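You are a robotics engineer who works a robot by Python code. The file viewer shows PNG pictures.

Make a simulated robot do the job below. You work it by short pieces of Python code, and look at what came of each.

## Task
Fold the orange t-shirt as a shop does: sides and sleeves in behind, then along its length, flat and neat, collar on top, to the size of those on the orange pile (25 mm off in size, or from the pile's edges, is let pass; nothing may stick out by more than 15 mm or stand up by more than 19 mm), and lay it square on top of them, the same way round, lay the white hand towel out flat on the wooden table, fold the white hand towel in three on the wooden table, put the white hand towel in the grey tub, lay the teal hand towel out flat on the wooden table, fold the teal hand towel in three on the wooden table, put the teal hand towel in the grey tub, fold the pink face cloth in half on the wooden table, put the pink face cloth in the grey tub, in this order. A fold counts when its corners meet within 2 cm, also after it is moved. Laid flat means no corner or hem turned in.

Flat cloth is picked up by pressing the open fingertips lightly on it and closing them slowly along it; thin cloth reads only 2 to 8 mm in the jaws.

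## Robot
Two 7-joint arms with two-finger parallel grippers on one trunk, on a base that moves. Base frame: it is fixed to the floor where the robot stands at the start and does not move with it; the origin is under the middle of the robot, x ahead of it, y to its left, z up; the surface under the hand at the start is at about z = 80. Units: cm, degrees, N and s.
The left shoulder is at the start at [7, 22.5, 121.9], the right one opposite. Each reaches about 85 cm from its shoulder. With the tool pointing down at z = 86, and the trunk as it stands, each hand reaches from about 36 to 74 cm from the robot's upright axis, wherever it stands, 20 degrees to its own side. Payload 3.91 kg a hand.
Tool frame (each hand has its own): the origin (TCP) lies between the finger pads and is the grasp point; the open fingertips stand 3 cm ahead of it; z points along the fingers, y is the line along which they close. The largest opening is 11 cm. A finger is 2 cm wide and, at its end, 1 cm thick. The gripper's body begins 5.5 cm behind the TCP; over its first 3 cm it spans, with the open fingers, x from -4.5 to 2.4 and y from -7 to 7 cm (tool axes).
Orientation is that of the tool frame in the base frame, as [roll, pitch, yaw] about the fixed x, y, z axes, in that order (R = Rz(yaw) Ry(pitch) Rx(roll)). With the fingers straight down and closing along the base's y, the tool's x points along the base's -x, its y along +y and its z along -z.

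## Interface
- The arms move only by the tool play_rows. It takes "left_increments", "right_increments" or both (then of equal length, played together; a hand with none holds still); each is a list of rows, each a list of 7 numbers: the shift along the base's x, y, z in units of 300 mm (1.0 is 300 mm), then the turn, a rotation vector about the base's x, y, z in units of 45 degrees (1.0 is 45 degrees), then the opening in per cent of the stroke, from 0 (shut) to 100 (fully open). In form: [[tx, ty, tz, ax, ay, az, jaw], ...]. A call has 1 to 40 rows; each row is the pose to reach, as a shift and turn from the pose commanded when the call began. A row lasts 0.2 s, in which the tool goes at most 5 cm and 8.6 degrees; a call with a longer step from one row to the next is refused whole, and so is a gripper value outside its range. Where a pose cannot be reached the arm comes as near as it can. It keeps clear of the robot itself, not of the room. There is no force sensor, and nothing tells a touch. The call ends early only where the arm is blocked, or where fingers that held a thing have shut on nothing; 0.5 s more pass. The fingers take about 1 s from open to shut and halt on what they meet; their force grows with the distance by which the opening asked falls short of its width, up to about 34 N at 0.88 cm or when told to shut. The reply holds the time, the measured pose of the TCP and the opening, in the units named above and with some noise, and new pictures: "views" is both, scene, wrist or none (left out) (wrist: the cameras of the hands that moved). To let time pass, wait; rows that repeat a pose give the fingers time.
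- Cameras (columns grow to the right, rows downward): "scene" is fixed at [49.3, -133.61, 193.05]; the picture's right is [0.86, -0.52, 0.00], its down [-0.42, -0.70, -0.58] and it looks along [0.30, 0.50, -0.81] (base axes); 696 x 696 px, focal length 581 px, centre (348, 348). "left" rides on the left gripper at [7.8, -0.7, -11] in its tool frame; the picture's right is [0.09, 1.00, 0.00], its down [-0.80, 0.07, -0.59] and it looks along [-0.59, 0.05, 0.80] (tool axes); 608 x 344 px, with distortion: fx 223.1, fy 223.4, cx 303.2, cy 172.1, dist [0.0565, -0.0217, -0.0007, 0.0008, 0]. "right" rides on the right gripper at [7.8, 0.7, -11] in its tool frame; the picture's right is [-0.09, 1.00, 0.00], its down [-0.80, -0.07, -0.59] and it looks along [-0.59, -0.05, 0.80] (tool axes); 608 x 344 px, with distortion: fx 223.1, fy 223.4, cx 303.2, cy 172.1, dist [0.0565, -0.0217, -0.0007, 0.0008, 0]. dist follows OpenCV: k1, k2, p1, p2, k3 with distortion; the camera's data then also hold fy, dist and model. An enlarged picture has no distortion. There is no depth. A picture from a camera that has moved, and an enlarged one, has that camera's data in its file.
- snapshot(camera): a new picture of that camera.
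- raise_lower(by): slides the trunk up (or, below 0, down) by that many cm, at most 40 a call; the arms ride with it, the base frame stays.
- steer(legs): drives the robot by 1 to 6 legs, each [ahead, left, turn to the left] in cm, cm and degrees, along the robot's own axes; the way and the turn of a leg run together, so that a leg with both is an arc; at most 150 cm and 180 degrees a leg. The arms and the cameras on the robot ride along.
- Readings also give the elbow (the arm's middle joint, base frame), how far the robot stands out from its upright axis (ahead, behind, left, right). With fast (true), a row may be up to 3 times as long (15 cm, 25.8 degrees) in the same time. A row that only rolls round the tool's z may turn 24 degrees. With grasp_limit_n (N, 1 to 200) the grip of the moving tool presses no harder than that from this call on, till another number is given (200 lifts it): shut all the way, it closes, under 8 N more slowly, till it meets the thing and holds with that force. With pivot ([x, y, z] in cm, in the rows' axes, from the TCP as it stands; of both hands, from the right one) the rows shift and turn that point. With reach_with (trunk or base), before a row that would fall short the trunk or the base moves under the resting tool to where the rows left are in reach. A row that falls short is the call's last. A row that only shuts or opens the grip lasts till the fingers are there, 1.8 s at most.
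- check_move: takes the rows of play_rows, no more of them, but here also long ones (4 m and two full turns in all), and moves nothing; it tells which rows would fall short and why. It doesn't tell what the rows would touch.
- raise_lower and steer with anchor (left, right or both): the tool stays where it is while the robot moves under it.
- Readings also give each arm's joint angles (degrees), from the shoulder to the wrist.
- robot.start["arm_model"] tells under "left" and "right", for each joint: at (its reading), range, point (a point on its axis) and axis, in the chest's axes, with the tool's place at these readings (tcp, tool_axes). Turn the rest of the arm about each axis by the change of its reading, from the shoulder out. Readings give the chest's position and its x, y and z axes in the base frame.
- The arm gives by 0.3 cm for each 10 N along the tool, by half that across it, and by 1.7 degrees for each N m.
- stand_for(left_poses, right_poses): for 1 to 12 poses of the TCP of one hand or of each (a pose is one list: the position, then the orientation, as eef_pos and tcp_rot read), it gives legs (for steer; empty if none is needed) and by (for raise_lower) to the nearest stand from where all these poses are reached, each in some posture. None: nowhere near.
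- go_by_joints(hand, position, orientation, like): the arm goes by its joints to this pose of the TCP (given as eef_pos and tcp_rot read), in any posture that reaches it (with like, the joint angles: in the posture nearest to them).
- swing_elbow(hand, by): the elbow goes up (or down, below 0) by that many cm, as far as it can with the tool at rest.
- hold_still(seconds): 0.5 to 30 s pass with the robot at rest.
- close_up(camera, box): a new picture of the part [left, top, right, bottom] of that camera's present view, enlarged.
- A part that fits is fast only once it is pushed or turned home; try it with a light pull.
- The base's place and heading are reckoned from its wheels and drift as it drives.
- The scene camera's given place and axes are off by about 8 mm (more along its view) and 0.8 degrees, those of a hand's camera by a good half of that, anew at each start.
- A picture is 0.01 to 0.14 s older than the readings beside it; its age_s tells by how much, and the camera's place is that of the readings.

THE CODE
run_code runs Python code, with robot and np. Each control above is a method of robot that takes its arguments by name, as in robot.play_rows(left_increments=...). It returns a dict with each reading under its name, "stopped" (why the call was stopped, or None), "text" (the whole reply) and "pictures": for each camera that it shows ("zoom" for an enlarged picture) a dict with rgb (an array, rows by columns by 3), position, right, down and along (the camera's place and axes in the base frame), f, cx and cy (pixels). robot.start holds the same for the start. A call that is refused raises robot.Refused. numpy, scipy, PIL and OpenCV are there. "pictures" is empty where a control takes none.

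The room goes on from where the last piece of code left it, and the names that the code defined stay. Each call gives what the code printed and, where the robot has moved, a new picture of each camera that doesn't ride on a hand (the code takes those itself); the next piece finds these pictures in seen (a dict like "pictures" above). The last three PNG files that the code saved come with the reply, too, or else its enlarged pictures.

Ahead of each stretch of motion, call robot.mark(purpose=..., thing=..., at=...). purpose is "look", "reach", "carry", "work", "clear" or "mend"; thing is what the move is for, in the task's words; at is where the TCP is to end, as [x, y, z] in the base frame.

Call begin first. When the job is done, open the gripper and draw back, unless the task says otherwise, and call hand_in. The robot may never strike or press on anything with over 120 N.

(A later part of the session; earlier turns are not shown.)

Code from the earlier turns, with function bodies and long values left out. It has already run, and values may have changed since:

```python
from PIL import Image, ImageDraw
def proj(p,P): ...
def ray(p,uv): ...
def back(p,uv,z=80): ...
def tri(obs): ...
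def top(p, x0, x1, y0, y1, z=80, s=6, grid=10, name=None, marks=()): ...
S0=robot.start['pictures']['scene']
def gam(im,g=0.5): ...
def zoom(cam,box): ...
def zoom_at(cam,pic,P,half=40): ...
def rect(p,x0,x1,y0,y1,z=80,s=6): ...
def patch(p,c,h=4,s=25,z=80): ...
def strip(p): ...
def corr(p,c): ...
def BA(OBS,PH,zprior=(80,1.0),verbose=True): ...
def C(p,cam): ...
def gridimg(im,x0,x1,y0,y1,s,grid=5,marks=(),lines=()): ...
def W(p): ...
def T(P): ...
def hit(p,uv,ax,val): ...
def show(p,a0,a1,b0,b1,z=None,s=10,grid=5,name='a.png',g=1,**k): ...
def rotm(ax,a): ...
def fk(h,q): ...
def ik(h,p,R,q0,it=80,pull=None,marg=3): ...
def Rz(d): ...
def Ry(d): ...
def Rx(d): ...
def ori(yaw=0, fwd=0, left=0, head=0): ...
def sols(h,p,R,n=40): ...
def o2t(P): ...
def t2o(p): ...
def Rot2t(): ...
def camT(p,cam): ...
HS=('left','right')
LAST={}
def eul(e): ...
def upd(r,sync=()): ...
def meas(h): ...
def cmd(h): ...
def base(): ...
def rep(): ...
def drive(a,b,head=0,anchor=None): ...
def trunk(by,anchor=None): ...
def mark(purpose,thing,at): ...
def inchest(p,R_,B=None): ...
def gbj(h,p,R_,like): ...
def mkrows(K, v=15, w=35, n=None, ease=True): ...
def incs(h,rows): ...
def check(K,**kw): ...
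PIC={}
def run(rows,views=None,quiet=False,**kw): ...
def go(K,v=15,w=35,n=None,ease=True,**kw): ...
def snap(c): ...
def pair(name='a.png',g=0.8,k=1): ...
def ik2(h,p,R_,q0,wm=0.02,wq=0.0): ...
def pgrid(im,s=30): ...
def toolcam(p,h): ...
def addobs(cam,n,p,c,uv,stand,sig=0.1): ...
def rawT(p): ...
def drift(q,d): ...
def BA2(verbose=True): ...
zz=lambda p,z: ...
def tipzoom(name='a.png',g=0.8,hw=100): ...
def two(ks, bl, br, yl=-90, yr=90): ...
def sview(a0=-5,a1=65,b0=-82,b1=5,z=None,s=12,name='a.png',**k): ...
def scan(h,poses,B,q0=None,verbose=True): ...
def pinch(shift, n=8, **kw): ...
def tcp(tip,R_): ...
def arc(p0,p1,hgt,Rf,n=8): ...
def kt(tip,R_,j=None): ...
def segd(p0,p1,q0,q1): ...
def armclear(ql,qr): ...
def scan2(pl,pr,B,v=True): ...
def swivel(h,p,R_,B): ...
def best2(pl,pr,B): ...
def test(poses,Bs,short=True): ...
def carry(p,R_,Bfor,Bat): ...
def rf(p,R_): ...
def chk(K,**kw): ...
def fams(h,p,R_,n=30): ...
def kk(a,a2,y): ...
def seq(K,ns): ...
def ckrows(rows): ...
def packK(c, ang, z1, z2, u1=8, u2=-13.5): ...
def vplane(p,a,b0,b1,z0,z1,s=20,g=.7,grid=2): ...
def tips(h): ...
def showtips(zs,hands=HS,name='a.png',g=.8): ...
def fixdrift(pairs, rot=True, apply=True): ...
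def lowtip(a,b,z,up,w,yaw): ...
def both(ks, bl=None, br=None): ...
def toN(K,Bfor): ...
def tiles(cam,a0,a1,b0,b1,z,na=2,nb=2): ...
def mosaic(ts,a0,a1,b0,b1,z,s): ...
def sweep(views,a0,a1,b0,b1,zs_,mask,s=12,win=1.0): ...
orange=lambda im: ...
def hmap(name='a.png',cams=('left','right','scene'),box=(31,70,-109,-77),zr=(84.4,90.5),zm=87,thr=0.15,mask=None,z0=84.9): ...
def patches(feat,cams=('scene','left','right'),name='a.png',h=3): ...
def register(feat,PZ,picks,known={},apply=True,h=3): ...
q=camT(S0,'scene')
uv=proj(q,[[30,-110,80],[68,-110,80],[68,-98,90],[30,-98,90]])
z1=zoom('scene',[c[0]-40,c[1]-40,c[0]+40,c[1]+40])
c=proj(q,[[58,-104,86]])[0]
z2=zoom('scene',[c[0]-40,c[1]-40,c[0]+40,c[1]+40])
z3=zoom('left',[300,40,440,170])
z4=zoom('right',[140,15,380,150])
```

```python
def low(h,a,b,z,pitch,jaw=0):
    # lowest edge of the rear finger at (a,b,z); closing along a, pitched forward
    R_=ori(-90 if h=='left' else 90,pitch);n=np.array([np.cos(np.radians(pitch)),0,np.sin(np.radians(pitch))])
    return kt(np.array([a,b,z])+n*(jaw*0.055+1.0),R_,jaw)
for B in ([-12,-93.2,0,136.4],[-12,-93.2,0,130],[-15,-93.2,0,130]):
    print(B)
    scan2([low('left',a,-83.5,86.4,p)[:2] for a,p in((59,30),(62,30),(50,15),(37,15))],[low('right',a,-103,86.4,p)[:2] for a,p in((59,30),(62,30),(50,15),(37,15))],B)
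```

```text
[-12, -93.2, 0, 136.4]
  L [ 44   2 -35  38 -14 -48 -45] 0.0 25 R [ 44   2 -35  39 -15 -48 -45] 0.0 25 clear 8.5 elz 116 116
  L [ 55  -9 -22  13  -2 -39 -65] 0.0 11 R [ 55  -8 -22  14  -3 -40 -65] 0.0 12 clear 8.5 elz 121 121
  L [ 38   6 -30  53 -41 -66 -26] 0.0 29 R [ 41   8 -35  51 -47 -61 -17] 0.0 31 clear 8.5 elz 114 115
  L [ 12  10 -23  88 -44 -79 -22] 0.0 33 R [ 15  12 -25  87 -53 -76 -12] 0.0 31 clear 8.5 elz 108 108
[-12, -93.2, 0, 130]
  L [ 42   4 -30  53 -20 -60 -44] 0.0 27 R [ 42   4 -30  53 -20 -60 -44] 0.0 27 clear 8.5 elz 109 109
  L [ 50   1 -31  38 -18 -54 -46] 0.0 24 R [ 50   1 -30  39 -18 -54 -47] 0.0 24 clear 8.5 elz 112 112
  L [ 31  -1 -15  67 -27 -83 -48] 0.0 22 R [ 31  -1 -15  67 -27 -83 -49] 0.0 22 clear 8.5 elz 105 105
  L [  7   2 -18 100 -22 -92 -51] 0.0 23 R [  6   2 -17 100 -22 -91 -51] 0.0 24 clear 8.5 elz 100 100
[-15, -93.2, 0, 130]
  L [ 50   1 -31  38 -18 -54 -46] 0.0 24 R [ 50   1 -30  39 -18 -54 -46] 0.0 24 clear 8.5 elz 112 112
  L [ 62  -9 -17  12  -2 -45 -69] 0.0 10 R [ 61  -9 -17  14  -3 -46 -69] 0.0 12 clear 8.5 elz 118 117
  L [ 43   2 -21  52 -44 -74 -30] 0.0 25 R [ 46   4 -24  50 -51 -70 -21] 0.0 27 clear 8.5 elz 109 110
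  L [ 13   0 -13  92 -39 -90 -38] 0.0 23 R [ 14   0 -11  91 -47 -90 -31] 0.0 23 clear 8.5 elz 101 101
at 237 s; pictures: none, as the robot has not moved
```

```python
mark('mend','orange t-shirt',(58,-83.5,89))
drive(-12,-93.2,0);trunk(-5)
BLp,BRp=-83.3,-103
def lows(ks,bl=None,br=None):
    return {'left':[low('left',k[0],BLp if bl is None else bl,*k[1:]) for k in ks],'right':[low('right',k[0],BRp if br is None else br,*k[1:]) for k in ks]}
K=lows([(57,90.5,33),(58.5,88.6,33),(58.7,86.5,33)])
print(chk(K))
```

```text
t 238.7 stopped None base [-11.8 -93.6  -0.2 136.4]
  left [ 44.56 -78.44 103.61] err [0. 0. 0.] 0.0 z [ 0.47 -0.01 -0.88] x [ 0.  1. -0.] w 6.36 q [ 12   4 -18 104  20 -88 -92] el [  3. -69. 107.]
  right [  39.55 -101.46  103.6 ] err [0. 0. 0.] 0.0 z [ 0.47  0.   -0.88] x [-0. -1. -0.] w 6.43 q [ 14  12 -39 110  32 -91 -81] el [   4. -121.  108.]
t 239.9 stopped None base [-11.8 -93.6  -0.2 131.4]
  left [ 44.48 -78.43  98.66] err [0. 0. 0.] 0.0 z [ 0.47 -0.01 -0.88] x [ 0.  1. -0.] w 6.36 q [ 12   4 -18 104  21 -87 -93] el [  3. -69. 102.]
  right [  39.51 -101.44   98.68] err [0. 0. 0.] 0.0 z [ 0.47  0.   -0.88] x [-0. -1. -0.] w 6.43 q [ 14  12 -39 110  32 -91 -81] el [   4. -121.  103.]
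(8, 'every row is in reach')
at 240 s; pictures: scene
```

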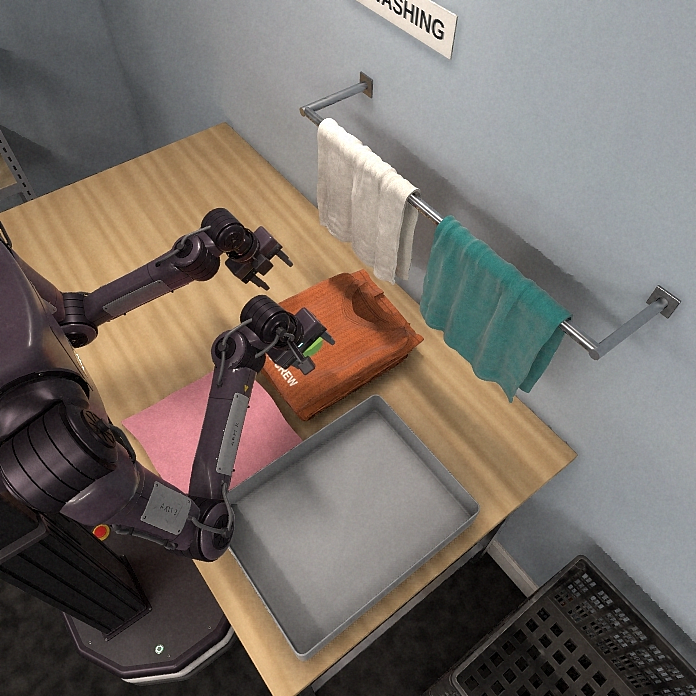

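```python
K=lows([(56,90.3,33),(58.3,88.6,33),(58.7,86.5,33)])
go(K,v=14)
sview(28,74,-112,-74,z=86.5,s=18,name='a.png',g=0.8);pair('b.png',k=1.5)
```

```text
t 242.5 stopped None base [-11.8 -93.6  -0.2 131.4]
  left [ 57.93 -83.34  89.56] err [ 0.02 -0.04 -0.  ] 0.3 z [ 0.54 -0.   -0.84] x [ 0.  1. -0.] w 0.0 q [ 31  -6 -15  60  13 -59 -86] el [ 12. -75. 107.]
  right [  57.89 -103.04   89.43] err [-0.01 -0.04 -0.13] 0.2 z [ 0.54  0.   -0.84] x [ 0. -1. -0.] w 0.0 q [ 32  -8 -15  59  15 -58 -87] el [  12. -112.  107.]
at 243 s; pictures: scene, a.png, b.png
```

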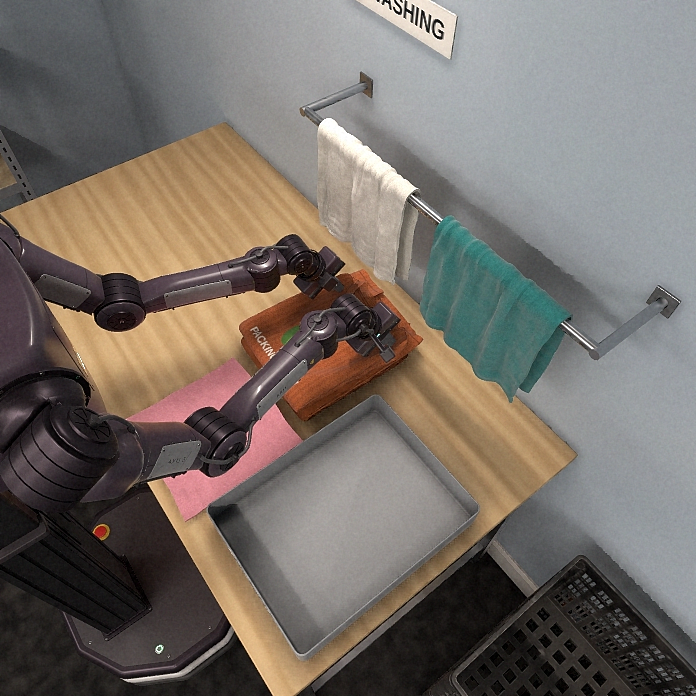

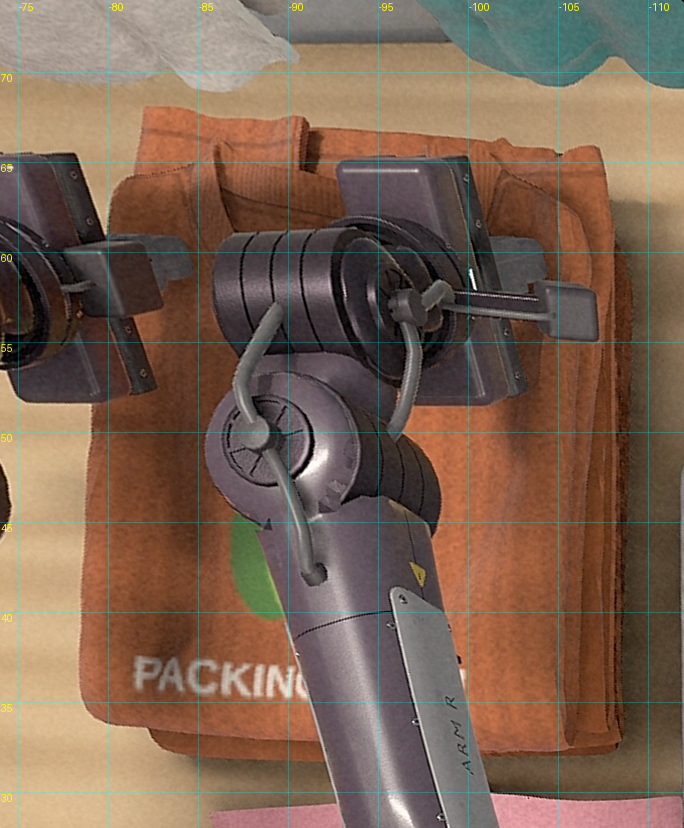

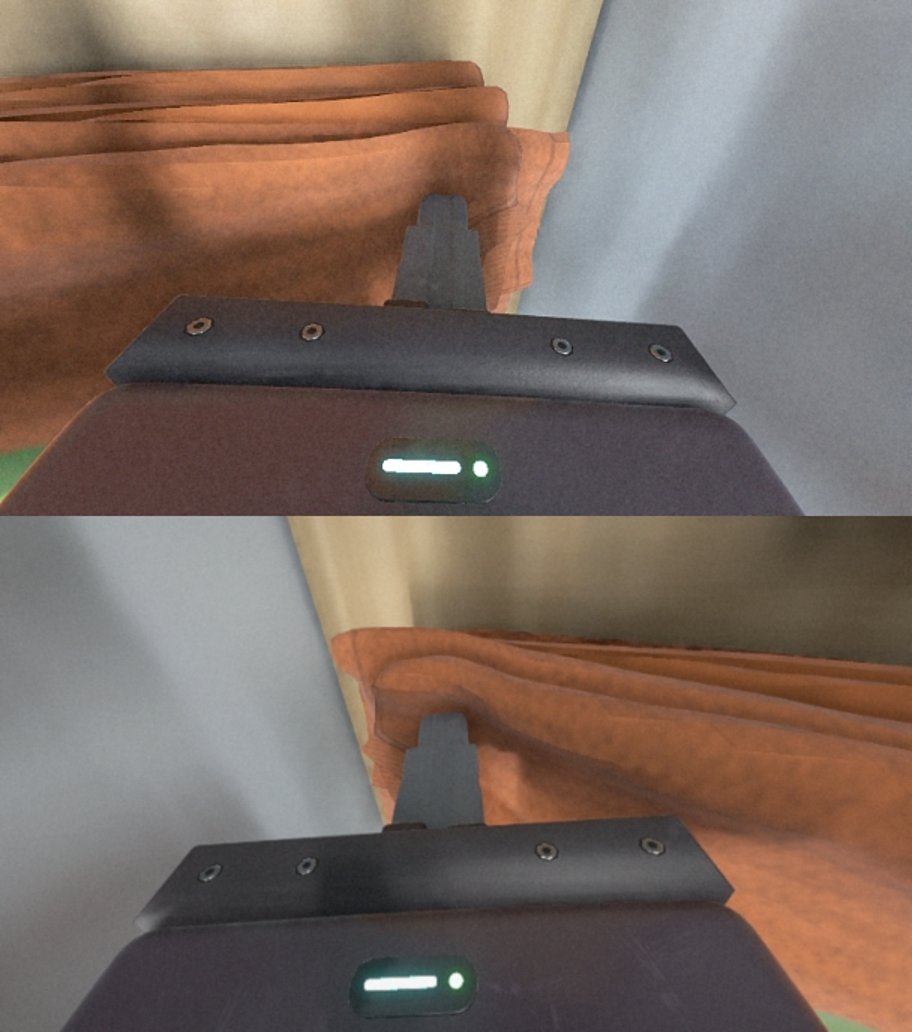

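```python
P0={c:camT(PIC[c],c) for c in HS};P0['scene']=camT(PIC['zs'],'scene')
mark('mend','orange t-shirt',(59.3,-83.3,89.2))
K={'left':[low('left',58.7,BLp,86.15,33),low('left',60.1,BLp,86.15,33)],'right':[low('right',58.7,BRp,86.25,33),low('right',59.7,BRp,86.25,33)]}
run(seq(K,[1,3]))
sview(28,74,-112,-74,z=86.5,s=18,name='a.png',g=0.8);pair('b.png',k=1.5)
```

```text
t 244.8 stopped None base [-11.8 -93.6  -0.2 131.4]
  left [ 59.37 -83.38  89.16] err [ 0.07 -0.08 -0.05] 0.3 z [ 0.54 -0.   -0.84] x [0. 1. 0.] w 0.0 q [ 35  -7 -14  54  12 -56 -85] el [ 14. -75. 108.]
  right [  58.94 -102.98   89.21] err [ 0.03  0.02 -0.1 ] 0.2 z [ 0.54  0.   -0.84] x [ 0. -1. -0.] w 0.0 q [ 34  -8 -15  54  14 -57 -87] el [  13. -111.  108.]
at 246 s; pictures: scene, a.png, b.png
```

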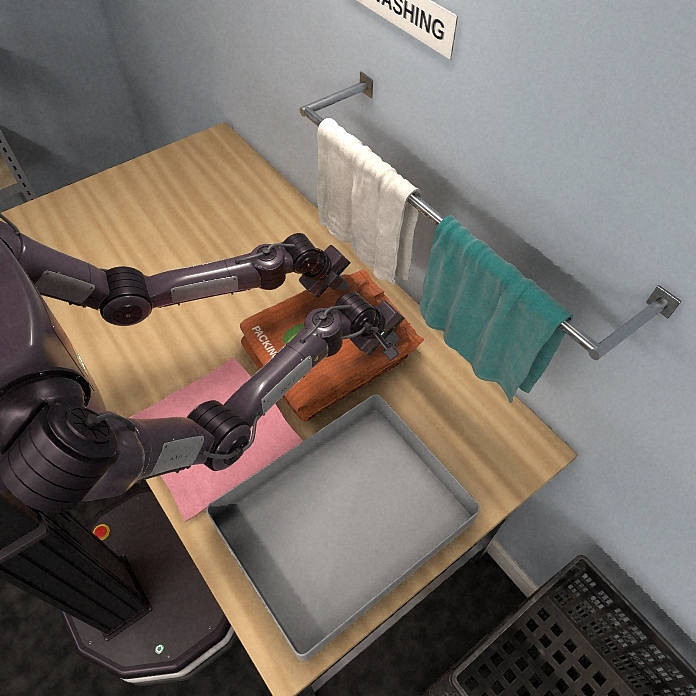

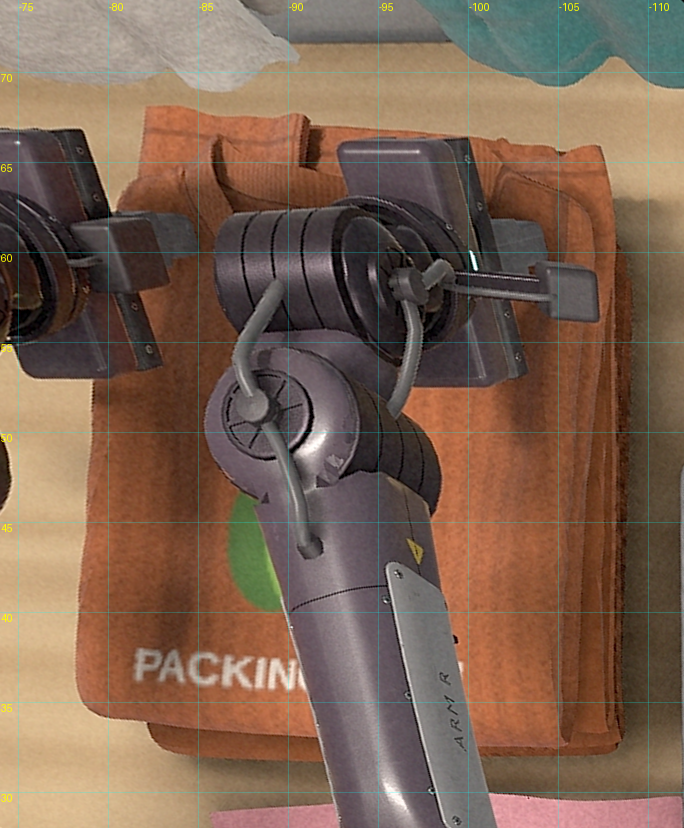

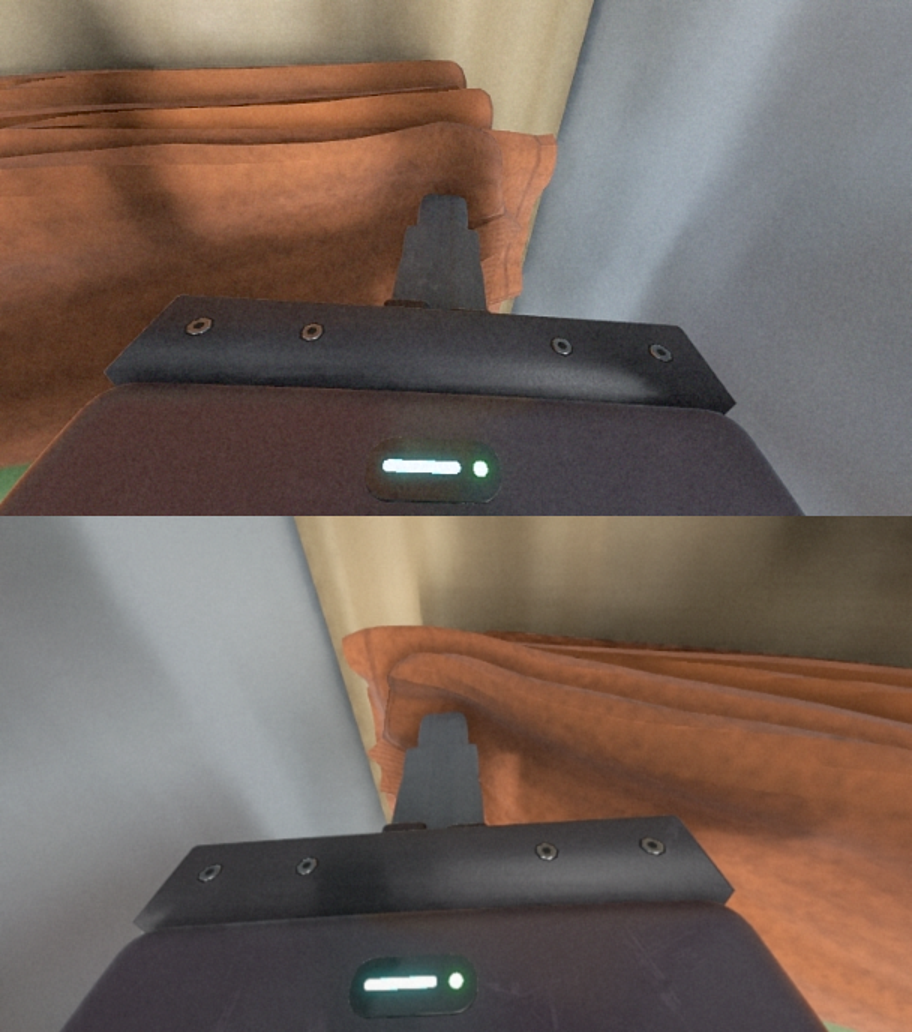

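```python
K={'left':[low('left',60.1,BLp,85.65,33)],'right':[low('right',59.7,BRp,85.75,33)]}
run(seq(K,[2]))
sview(28,74,-112,-74,z=86.5,s=18,name='a.png',g=0.8);pair('b.png',k=1.5)
```

```text
t 246.9 stopped None base [-11.8 -93.6  -0.2 131.4]
  left [ 59.34 -83.39  88.75] err [ 0.04 -0.09  0.04] 0.3 z [ 0.54 -0.   -0.84] x [0. 1. 0.] w 0.0 q [ 35  -7 -14  53  11 -56 -85] el [ 14. -75. 108.]
  right [  58.91 -102.96   88.78] err [ 0.    0.04 -0.03] 0.2 z [ 0.54  0.   -0.84] x [ 0. -1. -0.] w 0.0 q [ 34  -8 -14  54  14 -56 -86] el [  13. -111.  108.]
at 248 s; pictures: scene, a.png, b.png
```

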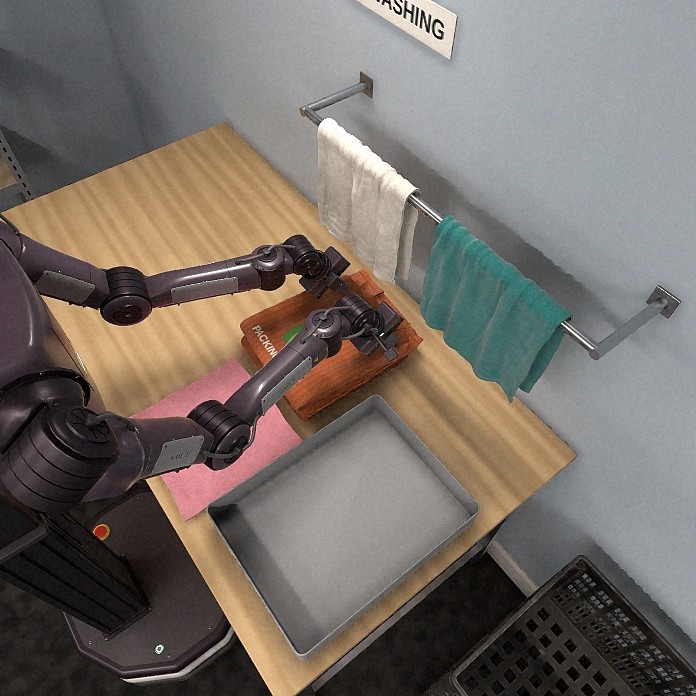

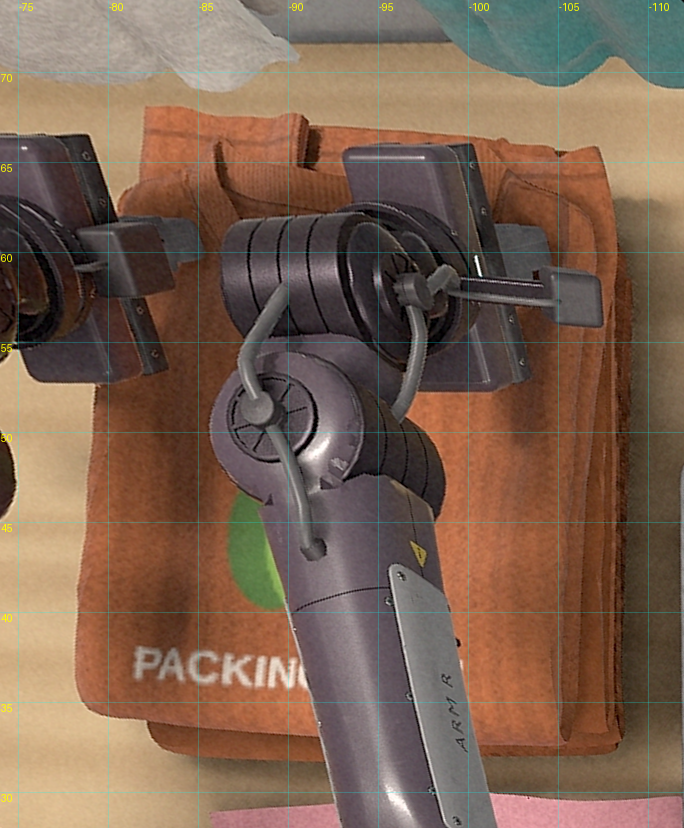

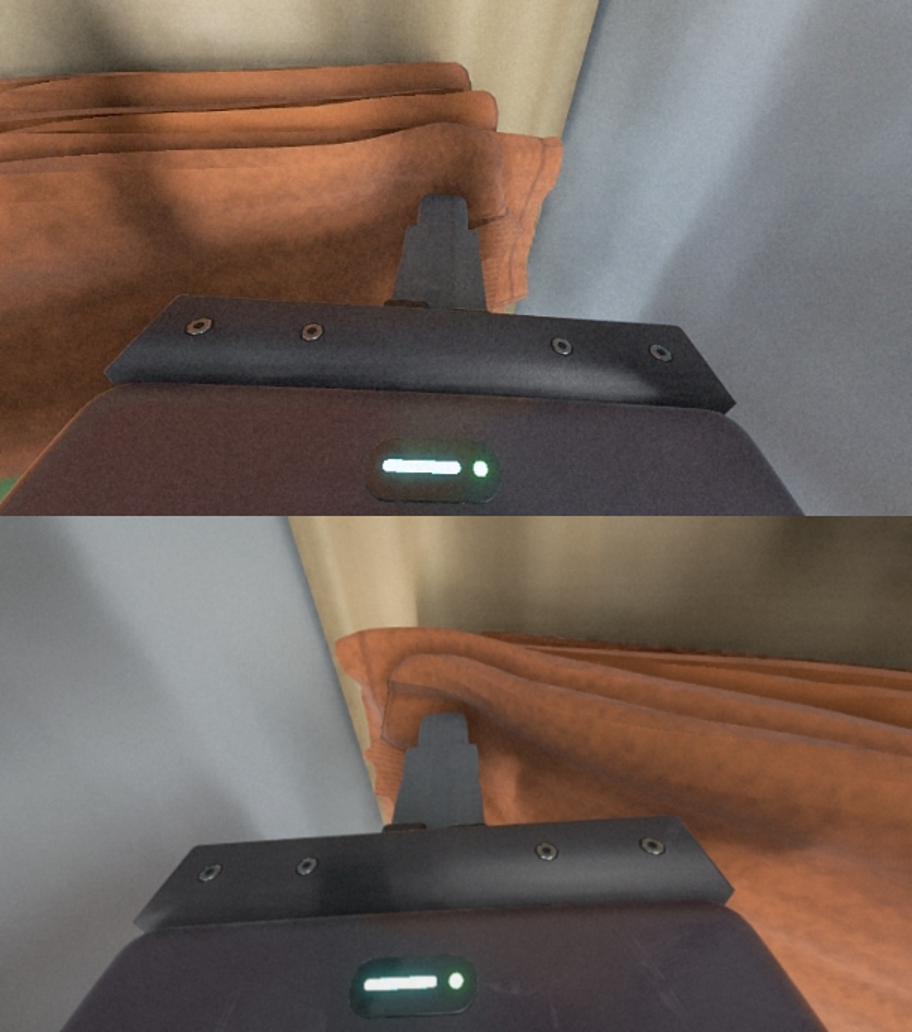

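```python
K={'left':[low('left',61.4,BLp,85.55,33)],'right':[low('right',60.7,BRp,85.65,33)]}
run(seq(K,[3]))
sview(28,74,-112,-74,z=86.5,s=18,name='a.png',g=0.8);pair('b.png',k=1.5)
```

```text
t 251.6 stopped None base [-11.8 -93.6  -0.2 131.4]
  left [ 60.68 -83.32  88.61] err [ 0.07 -0.02 -0.  ] 0.4 z [ 0.54 -0.   -0.84] x [ 0.  1. -0.] w 0.0 q [ 38  -8 -13  48  10 -54 -84] el [ 15. -75. 109.]
  right [  59.96 -102.98   88.63] err [ 0.06  0.02 -0.08] 0.2 z [ 0.54  0.   -0.84] x [ 0. -1. -0.] w 0.0 q [ 37  -8 -14  50  13 -54 -86] el [  14. -111.  109.]
at 252 s; pictures: scene, a.png, b.png
```

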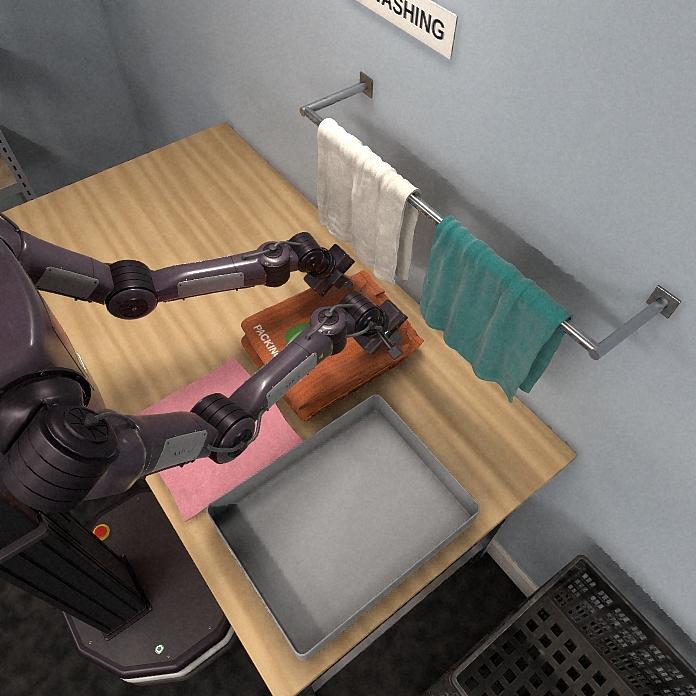

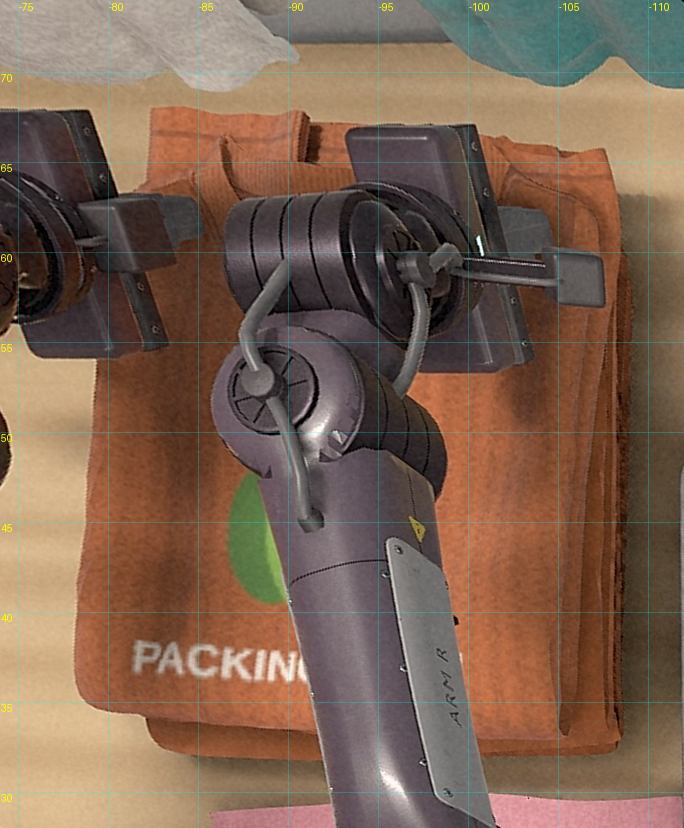

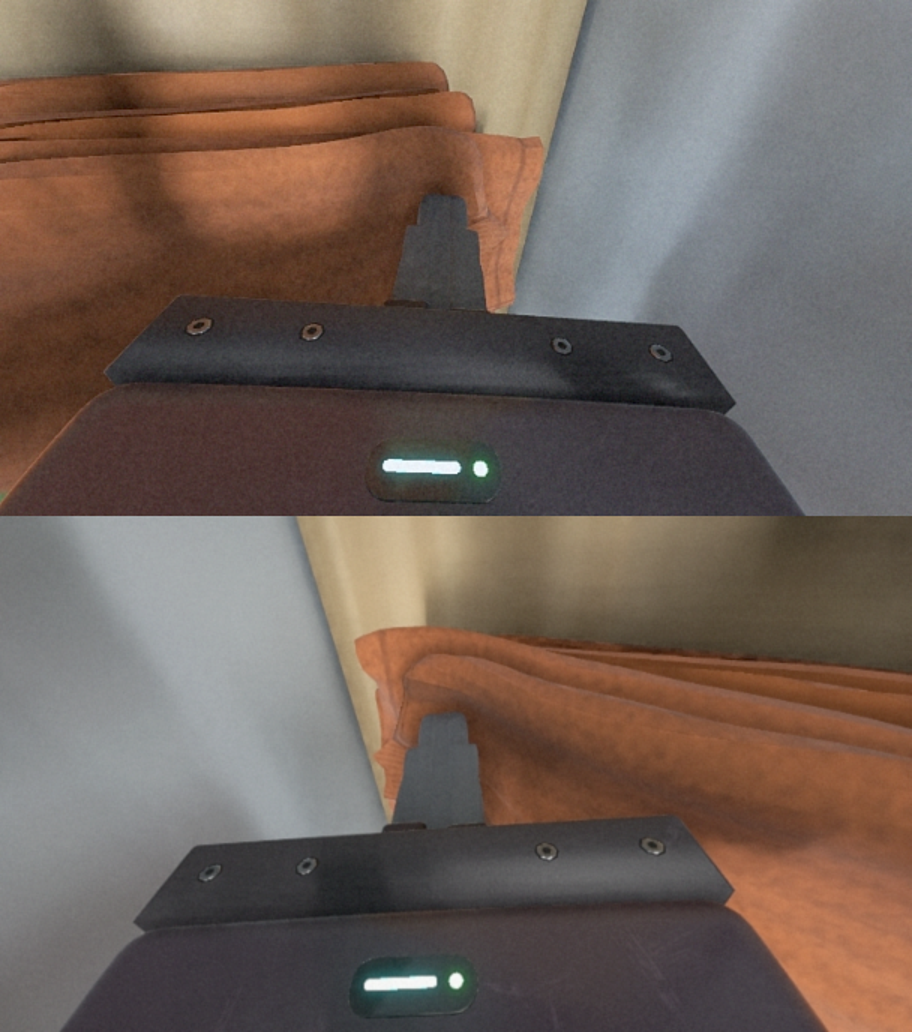

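```python
K={'left':[low('left',61.0,BLp,85.0,33)],'right':[low('right',60.4,BRp,85.1,33)]}
run(seq(K,[2]))
sview(28,74,-112,-74,z=86.5,s=18,name='a.png',g=0.8);pair('b.png',k=1.5)
```

```text
t 252.4 stopped None base [-11.8 -93.6  -0.2 131.4]
  left [ 60.27 -83.37  88.03] err [ 0.07 -0.07 -0.03] 0.3 z [ 0.54 -0.   -0.84] x [ 0.  1. -0.] w 0.0 q [ 37  -8 -14  48  10 -53 -84] el [ 15. -75. 109.]
  right [  59.61 -102.99   88.1 ] err [ 0.    0.01 -0.06] 0.2 z [ 0.54  0.   -0.84] x [ 0. -1. -0.] w 0.0 q [ 36  -8 -14  50  13 -54 -86] el [  14. -111.  108.]
at 252 s; pictures: scene, a.png, b.png
```

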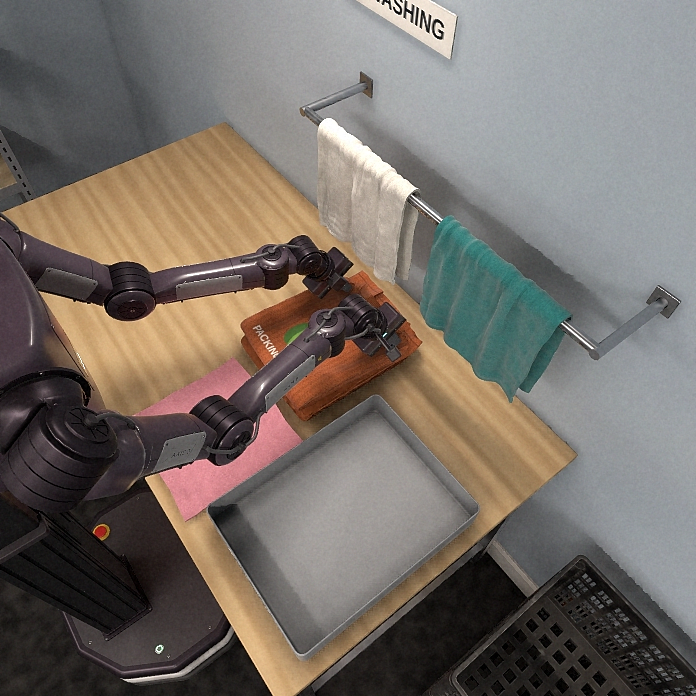

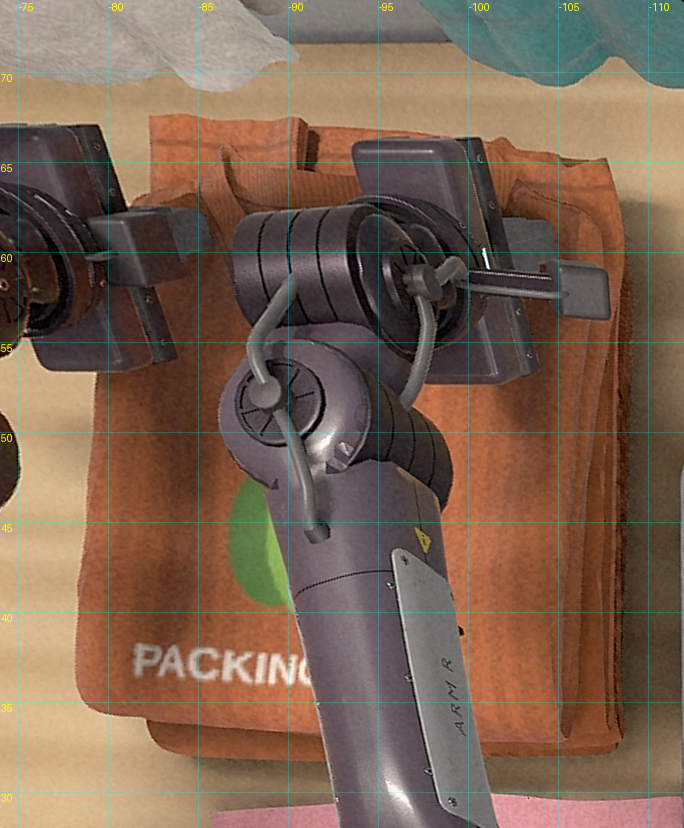

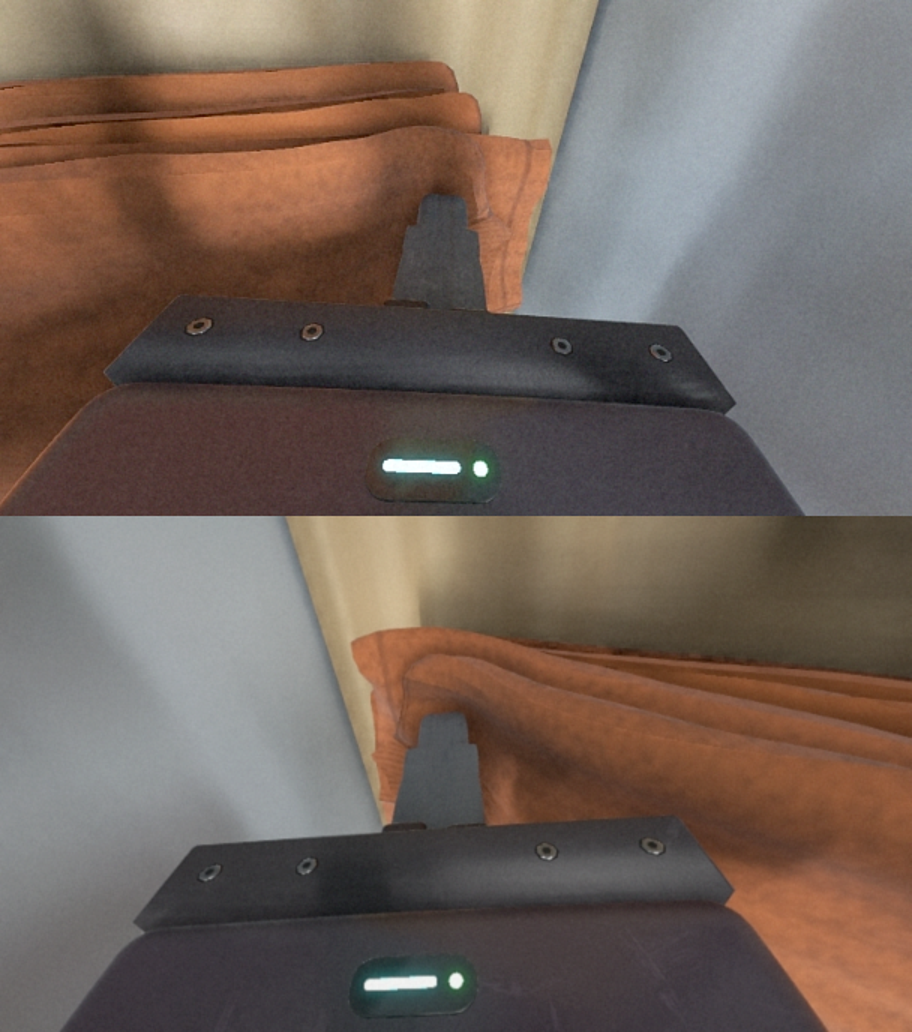

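```python
q=camT(S0,'scene');c=proj(q,[[58,-104,86]])[0]
z2b=zoom('scene',[c[0]-40,c[1]-40,c[0]+40,c[1]+40])
Image.fromarray(np.hstack([gam(z2['rgb'],.6),gam(z2b['rgb'],.6)])).save('a.png')
A=show(P0['left'],48,72,-90,-74,z=84,s=30,name=None,g=.8,grid=2);B_=show(camT(PIC['left'],'left'),48,72,-90,-74,z=84,s=30,name=None,g=.8,grid=2)
Image.fromarray(np.hstack([np.array(A),np.array(B_)])).save('b.png')
print(LAST['text'])
```

```text
clock: 252.4
left_eef_pos: [97.71, -51.2, 88.03]
left_tcp_rot: [147.2, 0.1, 96.5]
left_grip_width: 0.0
left_joint angles: [37.2, -7.5, -13.5, 47.9, 10.3, -53.2, -84.4]
left_elbow: [51.5, -48.7, 108.9]
right_eef_pos: [99.36, -70.76, 88.1]
right_tcp_rot: [-147.2, 0.0, -83.2]
right_grip_width: 0.0
right_joint angles: [35.8, -8.3, -13.9, 49.9, 12.6, -53.9, -85.8]
right_elbow: [55.1, -84.3, 108.5]
left joints allow a turn about the tool's z of: [240.0, -30.0]
right joints allow a turn about the tool's z of: [20.0, -240.0]
trunk travel left (down, up): [-80.9, 13.1]
robot x, y, heading: [27.33, -69.88, 6.6]
stands out: [74.0, 26.0, 29.0, 29.0]
chest position: [27.94, -69.7, 131.36]
chest axes: [[0.9931, 0.1174, -0.0047], [-0.1175, 0.9931, 0.0], [0.0046, 0.0006, 1.0]]
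at 252 s; pictures: a.png, b.png
```

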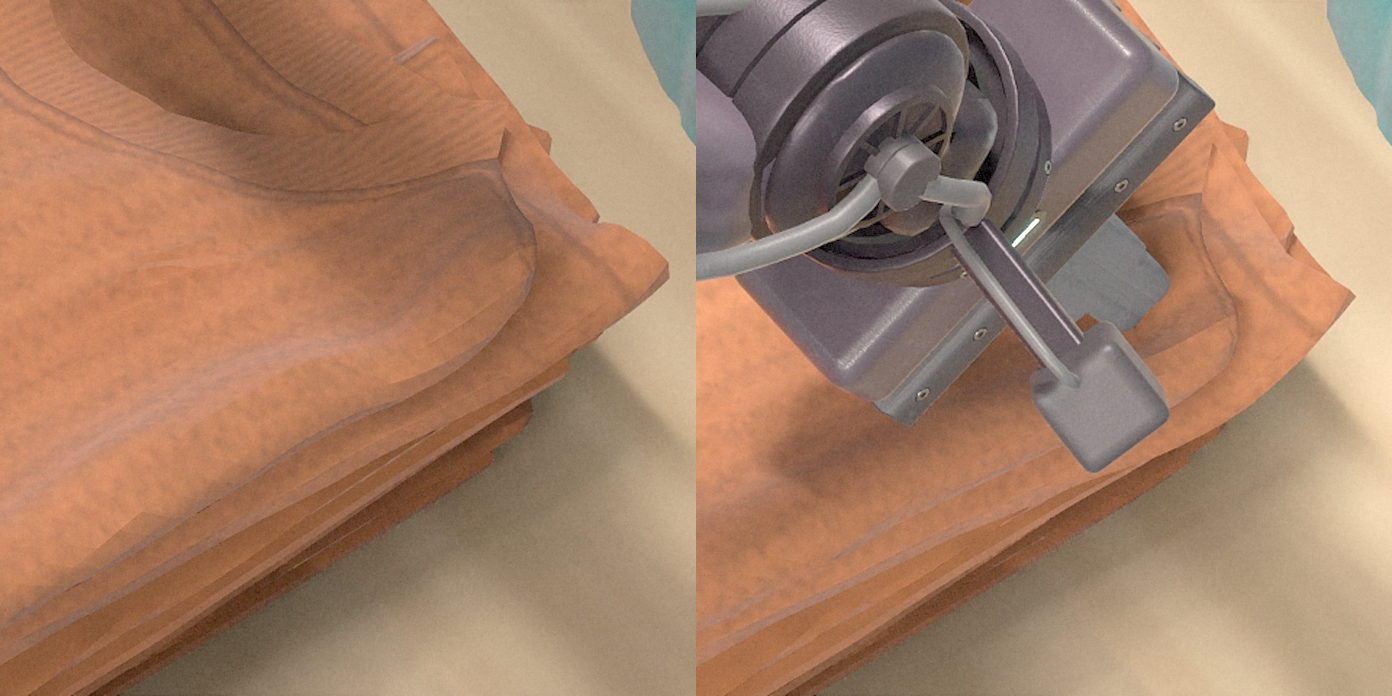

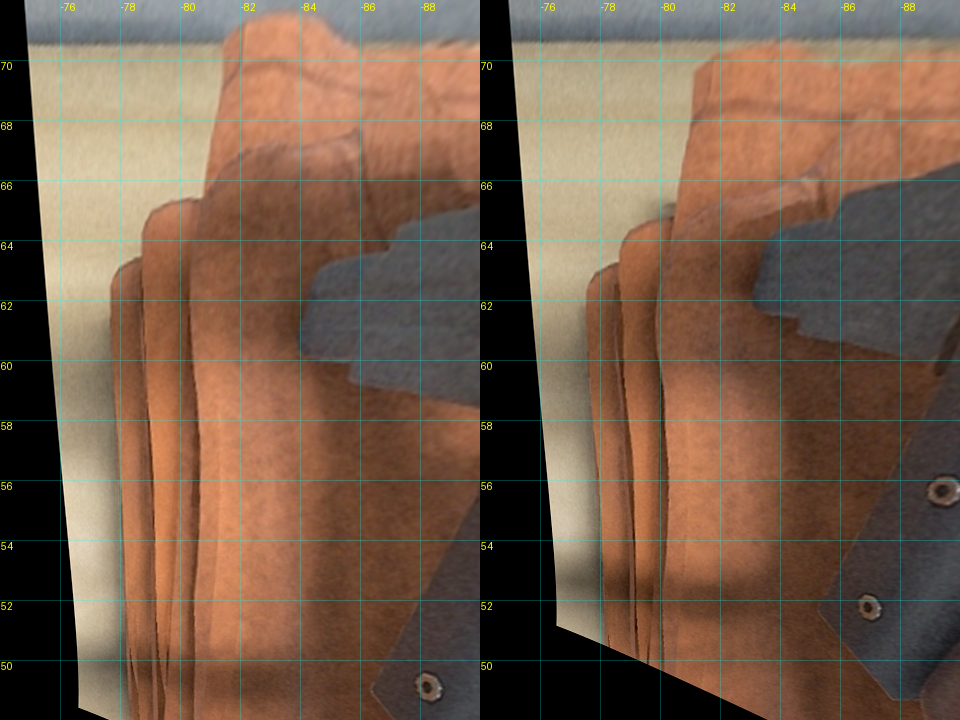

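```python
def clampkey(inner,R_,w,sgn):
    # inner: tip of the lower finger's inner face; sgn*y_tool points from the lower finger to the upper one
    return kt(np.array(inner,float)+sgn*R_[:,1]*w/2,R_,w/11*100)
Rf=ori(-90,60);print(Rf[:,1].round(2))
Rs_=ori(-90,65,0,-65);print(Rs_.round(2))
for B in ([-12,-93.6,0,131.4],[-20,-97,0,131.4],[-22,-100,0,131.4],[-18,-103,0,131.4]):
    print(B)
    scan('left',[clampkey((31,-83,85.5),Rf,4.5,1)[:2],clampkey((35,-83,84.7),Rf,4.5,1)[:2],clampkey((32,-84,85.5),Rf,1,1)[:2],kt((45,-74,90),ori(-90,62,0,-35))[:2],clampkey((57,-78,86),Rs_,4,1)[:2],clampkey((61,-83,87),Rs_,1,1)[:2]],B)
```

```text
[0.5  0.   0.87]
[[ 0.91  0.18  0.38]
 [ 0.42 -0.38 -0.82]
 [-0.    0.91 -0.42]]
[-12, -93.6, 0, 131.4]
   left [ 29.5 -83.   88.9] [-20  19 -43 112  44 -26 -86] err 0.0 marg 32 el [-14. -62. 104.]
   left [ 33.5 -83.   88.1] [-17  14 -37 106  38 -26 -86] err 0.0 marg 37 el [-12. -65. 103.]
   left [ 29.7 -84.   87.4] [-25  11 -37 109  38 -20 -91] err 0.0 marg 34 el [-16. -66. 104.]
   left [ 42.8 -72.5  91.4] [  2  46 -23  96 -22  -5 -51] err 0.0 marg 48 el [ -3. -50. 110.]
   left [ 56.2 -76.3  89.1] [ 59  23 -89  25 -18  53 -42] err 0.0 marg 23 el [ 19. -61. 117.]
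   left [ 59.9 -80.7  88.7] [  60    8 -101    7    0   56  -23] err 1.3 marg 5 el [ 20. -68. 116.]
[-20, -97, 0, 131.4]
   left [ 29.5 -83.   88.9] [-17   9 -24 105  24 -27 -88] err 0.0 marg 32 el [-20. -71. 102.]
   left [ 33.5 -83.   88.1] [-10   5 -22  98  21 -27 -87] err 0.0 marg 28 el [-17. -72. 102.]
   left [ 29.7 -84.   87.4] [-17   4 -23 102  23 -24 -90] err 0.0 marg 27 el [-20. -73. 102.]
   left [ 42.8 -72.5  91.4] [ 15  34 -15  75 -37  -3 -62] err 0.0 marg 47 el [ -5. -58. 108.]
   left [ 56.2 -76.3  89.1] [  62   14 -102    7    0   55  -22] err 4.7 marg 5 el [ 13. -69. 117.]
   left [ 59.9 -80.7  88.7] [  63    9 -103    7    0   48  -20] err 7.0 marg 5 el [ 13. -71. 117.]
[-22, -100, 0, 131.4]
   left [ 29.5 -83.   88.9] [-16   7 -16 104  16 -28 -87] err 0.0 marg 30 el [-22. -74. 102.]
   left [ 33.5 -83.   88.1] [ -9   5 -15  96  14 -28 -87] err 0.0 marg 28 el [-18. -75. 102.]
   left [ 29.7 -84.   87.4] [-15   4 -17 101  16 -25 -89] err 0.0 marg 27 el [-21. -76. 102.]
   left [ 42.8 -72.5  91.4] [ 21  34 -15  67 -41   0 -65] err 0.0 marg 43 el [ -4. -61. 109.]
   left [ 56.2 -76.3  89.1] [  62   15 -102    7    0   54  -22] err 6.5 marg 5 el [ 11. -71. 117.]
   left [ 59.9 -80.7  88.7] [  63   11 -103    7    0   47  -20] err 8.7 marg 5 el [ 11. -74. 118.]
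[-18, -103, 0, 131.4]
   left [ 29.5 -83.   88.9] [-24  10 -12 111  12 -26 -85] err 0.0 marg 33 el [-22. -76. 104.]
   left [ 33.5 -83.   88.1] [-17   8 -11 104  10 -26 -85] err 0.0 marg 31 el [-18. -77. 102.]
   left [ 29.7 -84.   87.4] [-24   6 -12 108  12 -23 -87] err 0.0 marg 29 el [-22. -77. 103.]
   left [ 42.8 -72.5  91.4] [ 12  39 -11  74 -41   3 -62] err 0.0 marg 43 el [ -4. -62. 109.]
   left [ 56.2 -76.3  89.1] [  61   19 -101    7    0   60  -24] err 4.4 marg 5 el [ 14. -73. 117.]
   left [ 59.9 -80.7  88.7] [  62   14 -102    7    0   53  -22] err 6.3 marg 5 el [ 15. -75. 117.]
at 252 s; pictures: none, as the robot has not moved
```

```python
mark('mend','orange t-shirt',(29,-83,89.5))
K={'left':[low('left',60,BLp,89.3,33),low('left',53,BLp,92,38,10),clampkey((38,-83,92),ori(-90,54),4,1),clampkey((31,-83,89.5),Rf,4.6,1),clampkey((30,-83,86.3),Rf,4.6,1)],
   'right':[low('right',59.5,BRp,89.3,33),low('right',54,BRp,92,32),low('right',47,-104,94,28,30),low('right',44,-104.5,95,24,50),low('right',43,-104.5,95,22,58)]}
print(chk(K));go(K,v=16)
sview(26,72,-112,-74,z=86.5,s=18,name='a.png',g=0.8);pair('b.png',k=1.5)
```

```text
(12, 'every row is in reach')
t 256.2 stopped None base [-11.8 -93.6  -0.2 131.4]
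  left [ 28.51 -82.97  89.78] err [-0.05  0.03 -0.01] 0.3 z [ 0.86 -0.   -0.5 ] x [0. 1. 0.] w 4.62 q [-19  24 -48 115  50 -27 -85] el [-13. -60. 104.]
  right [  45.75 -104.5    99.29] err [-0.02  0.   -0.06] 0.2 z [ 0.38 -0.   -0.93] x [-0. -1.  0.] w 6.46 q [ 21   3 -25  96  24 -94 -89] el [   8. -117.  104.]
at 256 s; pictures: scene, a.png, b.png
```

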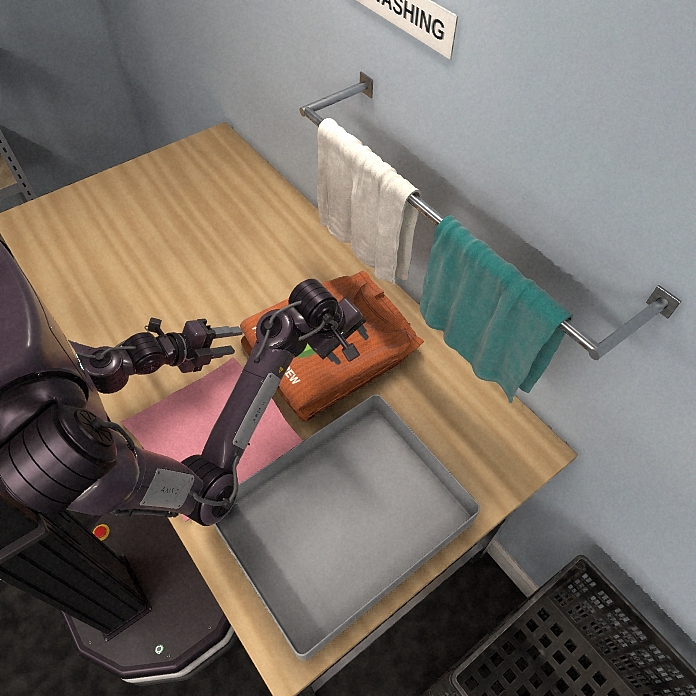

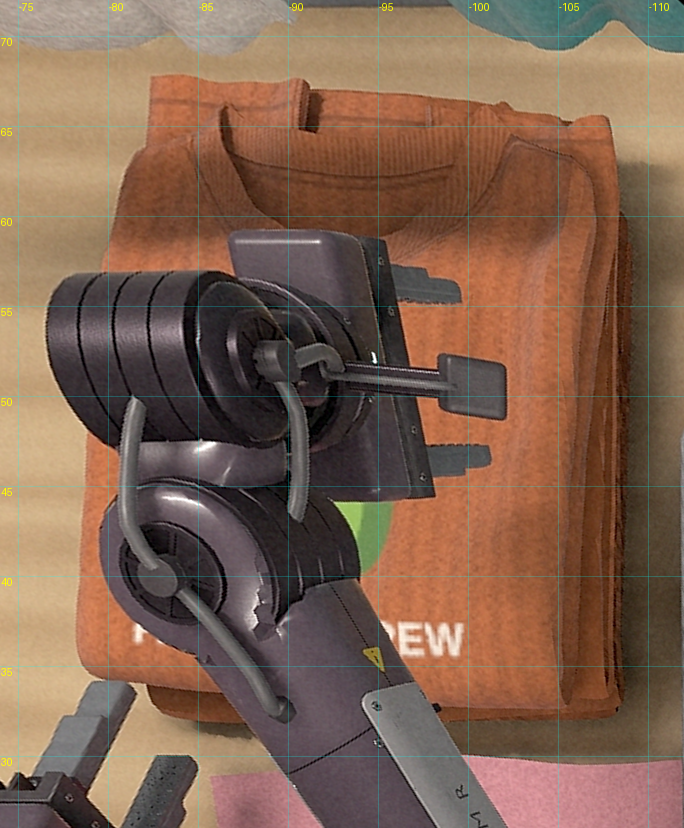

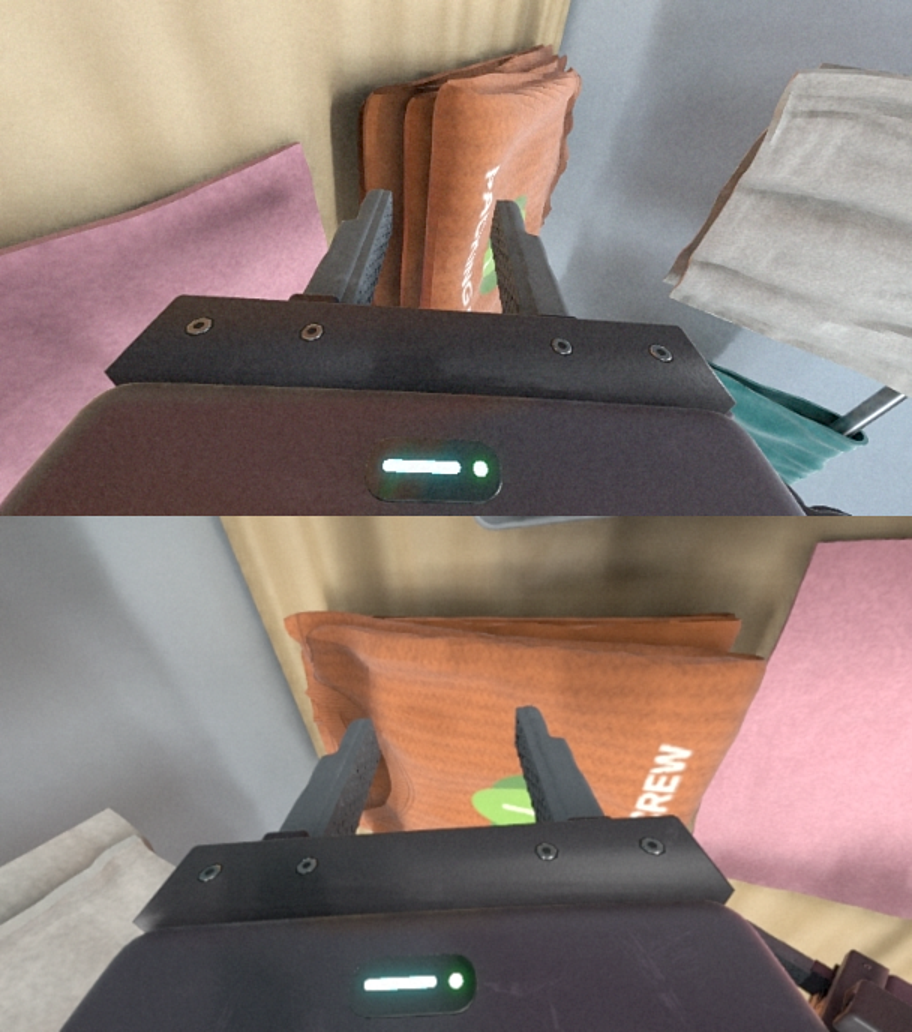

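```python
zl=zoom('left',[220,20,400,122]);ql=camT(zl,'left')
I=Image.fromarray(gam(zl['rgb'],.55)).resize((zl['rgb'].shape[1]*2,zl['rgb'].shape[0]*2),Image.BICUBIC);D=ImageDraw.Draw(I)
for a in range(30,40):
    for z in range(80,90):
        u,v=proj(ql,[a,-80,z])*2;D.ellipse([u-1.5,v-1.5,u+1.5,v+1.5],fill=(0,255,0) if z%5 else (0,0,255))
    u,v=proj(ql,[a,-80,80])*2;D.text((u-14,v-5),str(a),fill=(255,255,0))
I.save('a.png');print(zl['rgb'].shape)
q=camT(S0,'scene');c=proj(q,[[33,-82,85]])[0]
zs=zoom('scene',[c[0]-30,c[1]-30,c[0]+30,c[1]+30]);showtips(zs,['left'],'b.png',.6)
```

```text
(346, 608, 3)
left (-1, -1) [ 29.9 -83.9  86.3] 260.9 461.6
left (-1, 1) [ 29.9 -82.   86.3] 211.6 396.9
left (1, -1) [ 32.3 -83.9  90.3] 334.5 281.4
left (1, 1) [ 32.3 -82.   90.3] 283.7 216.6
at 256 s; pictures: a.png, b.png
```

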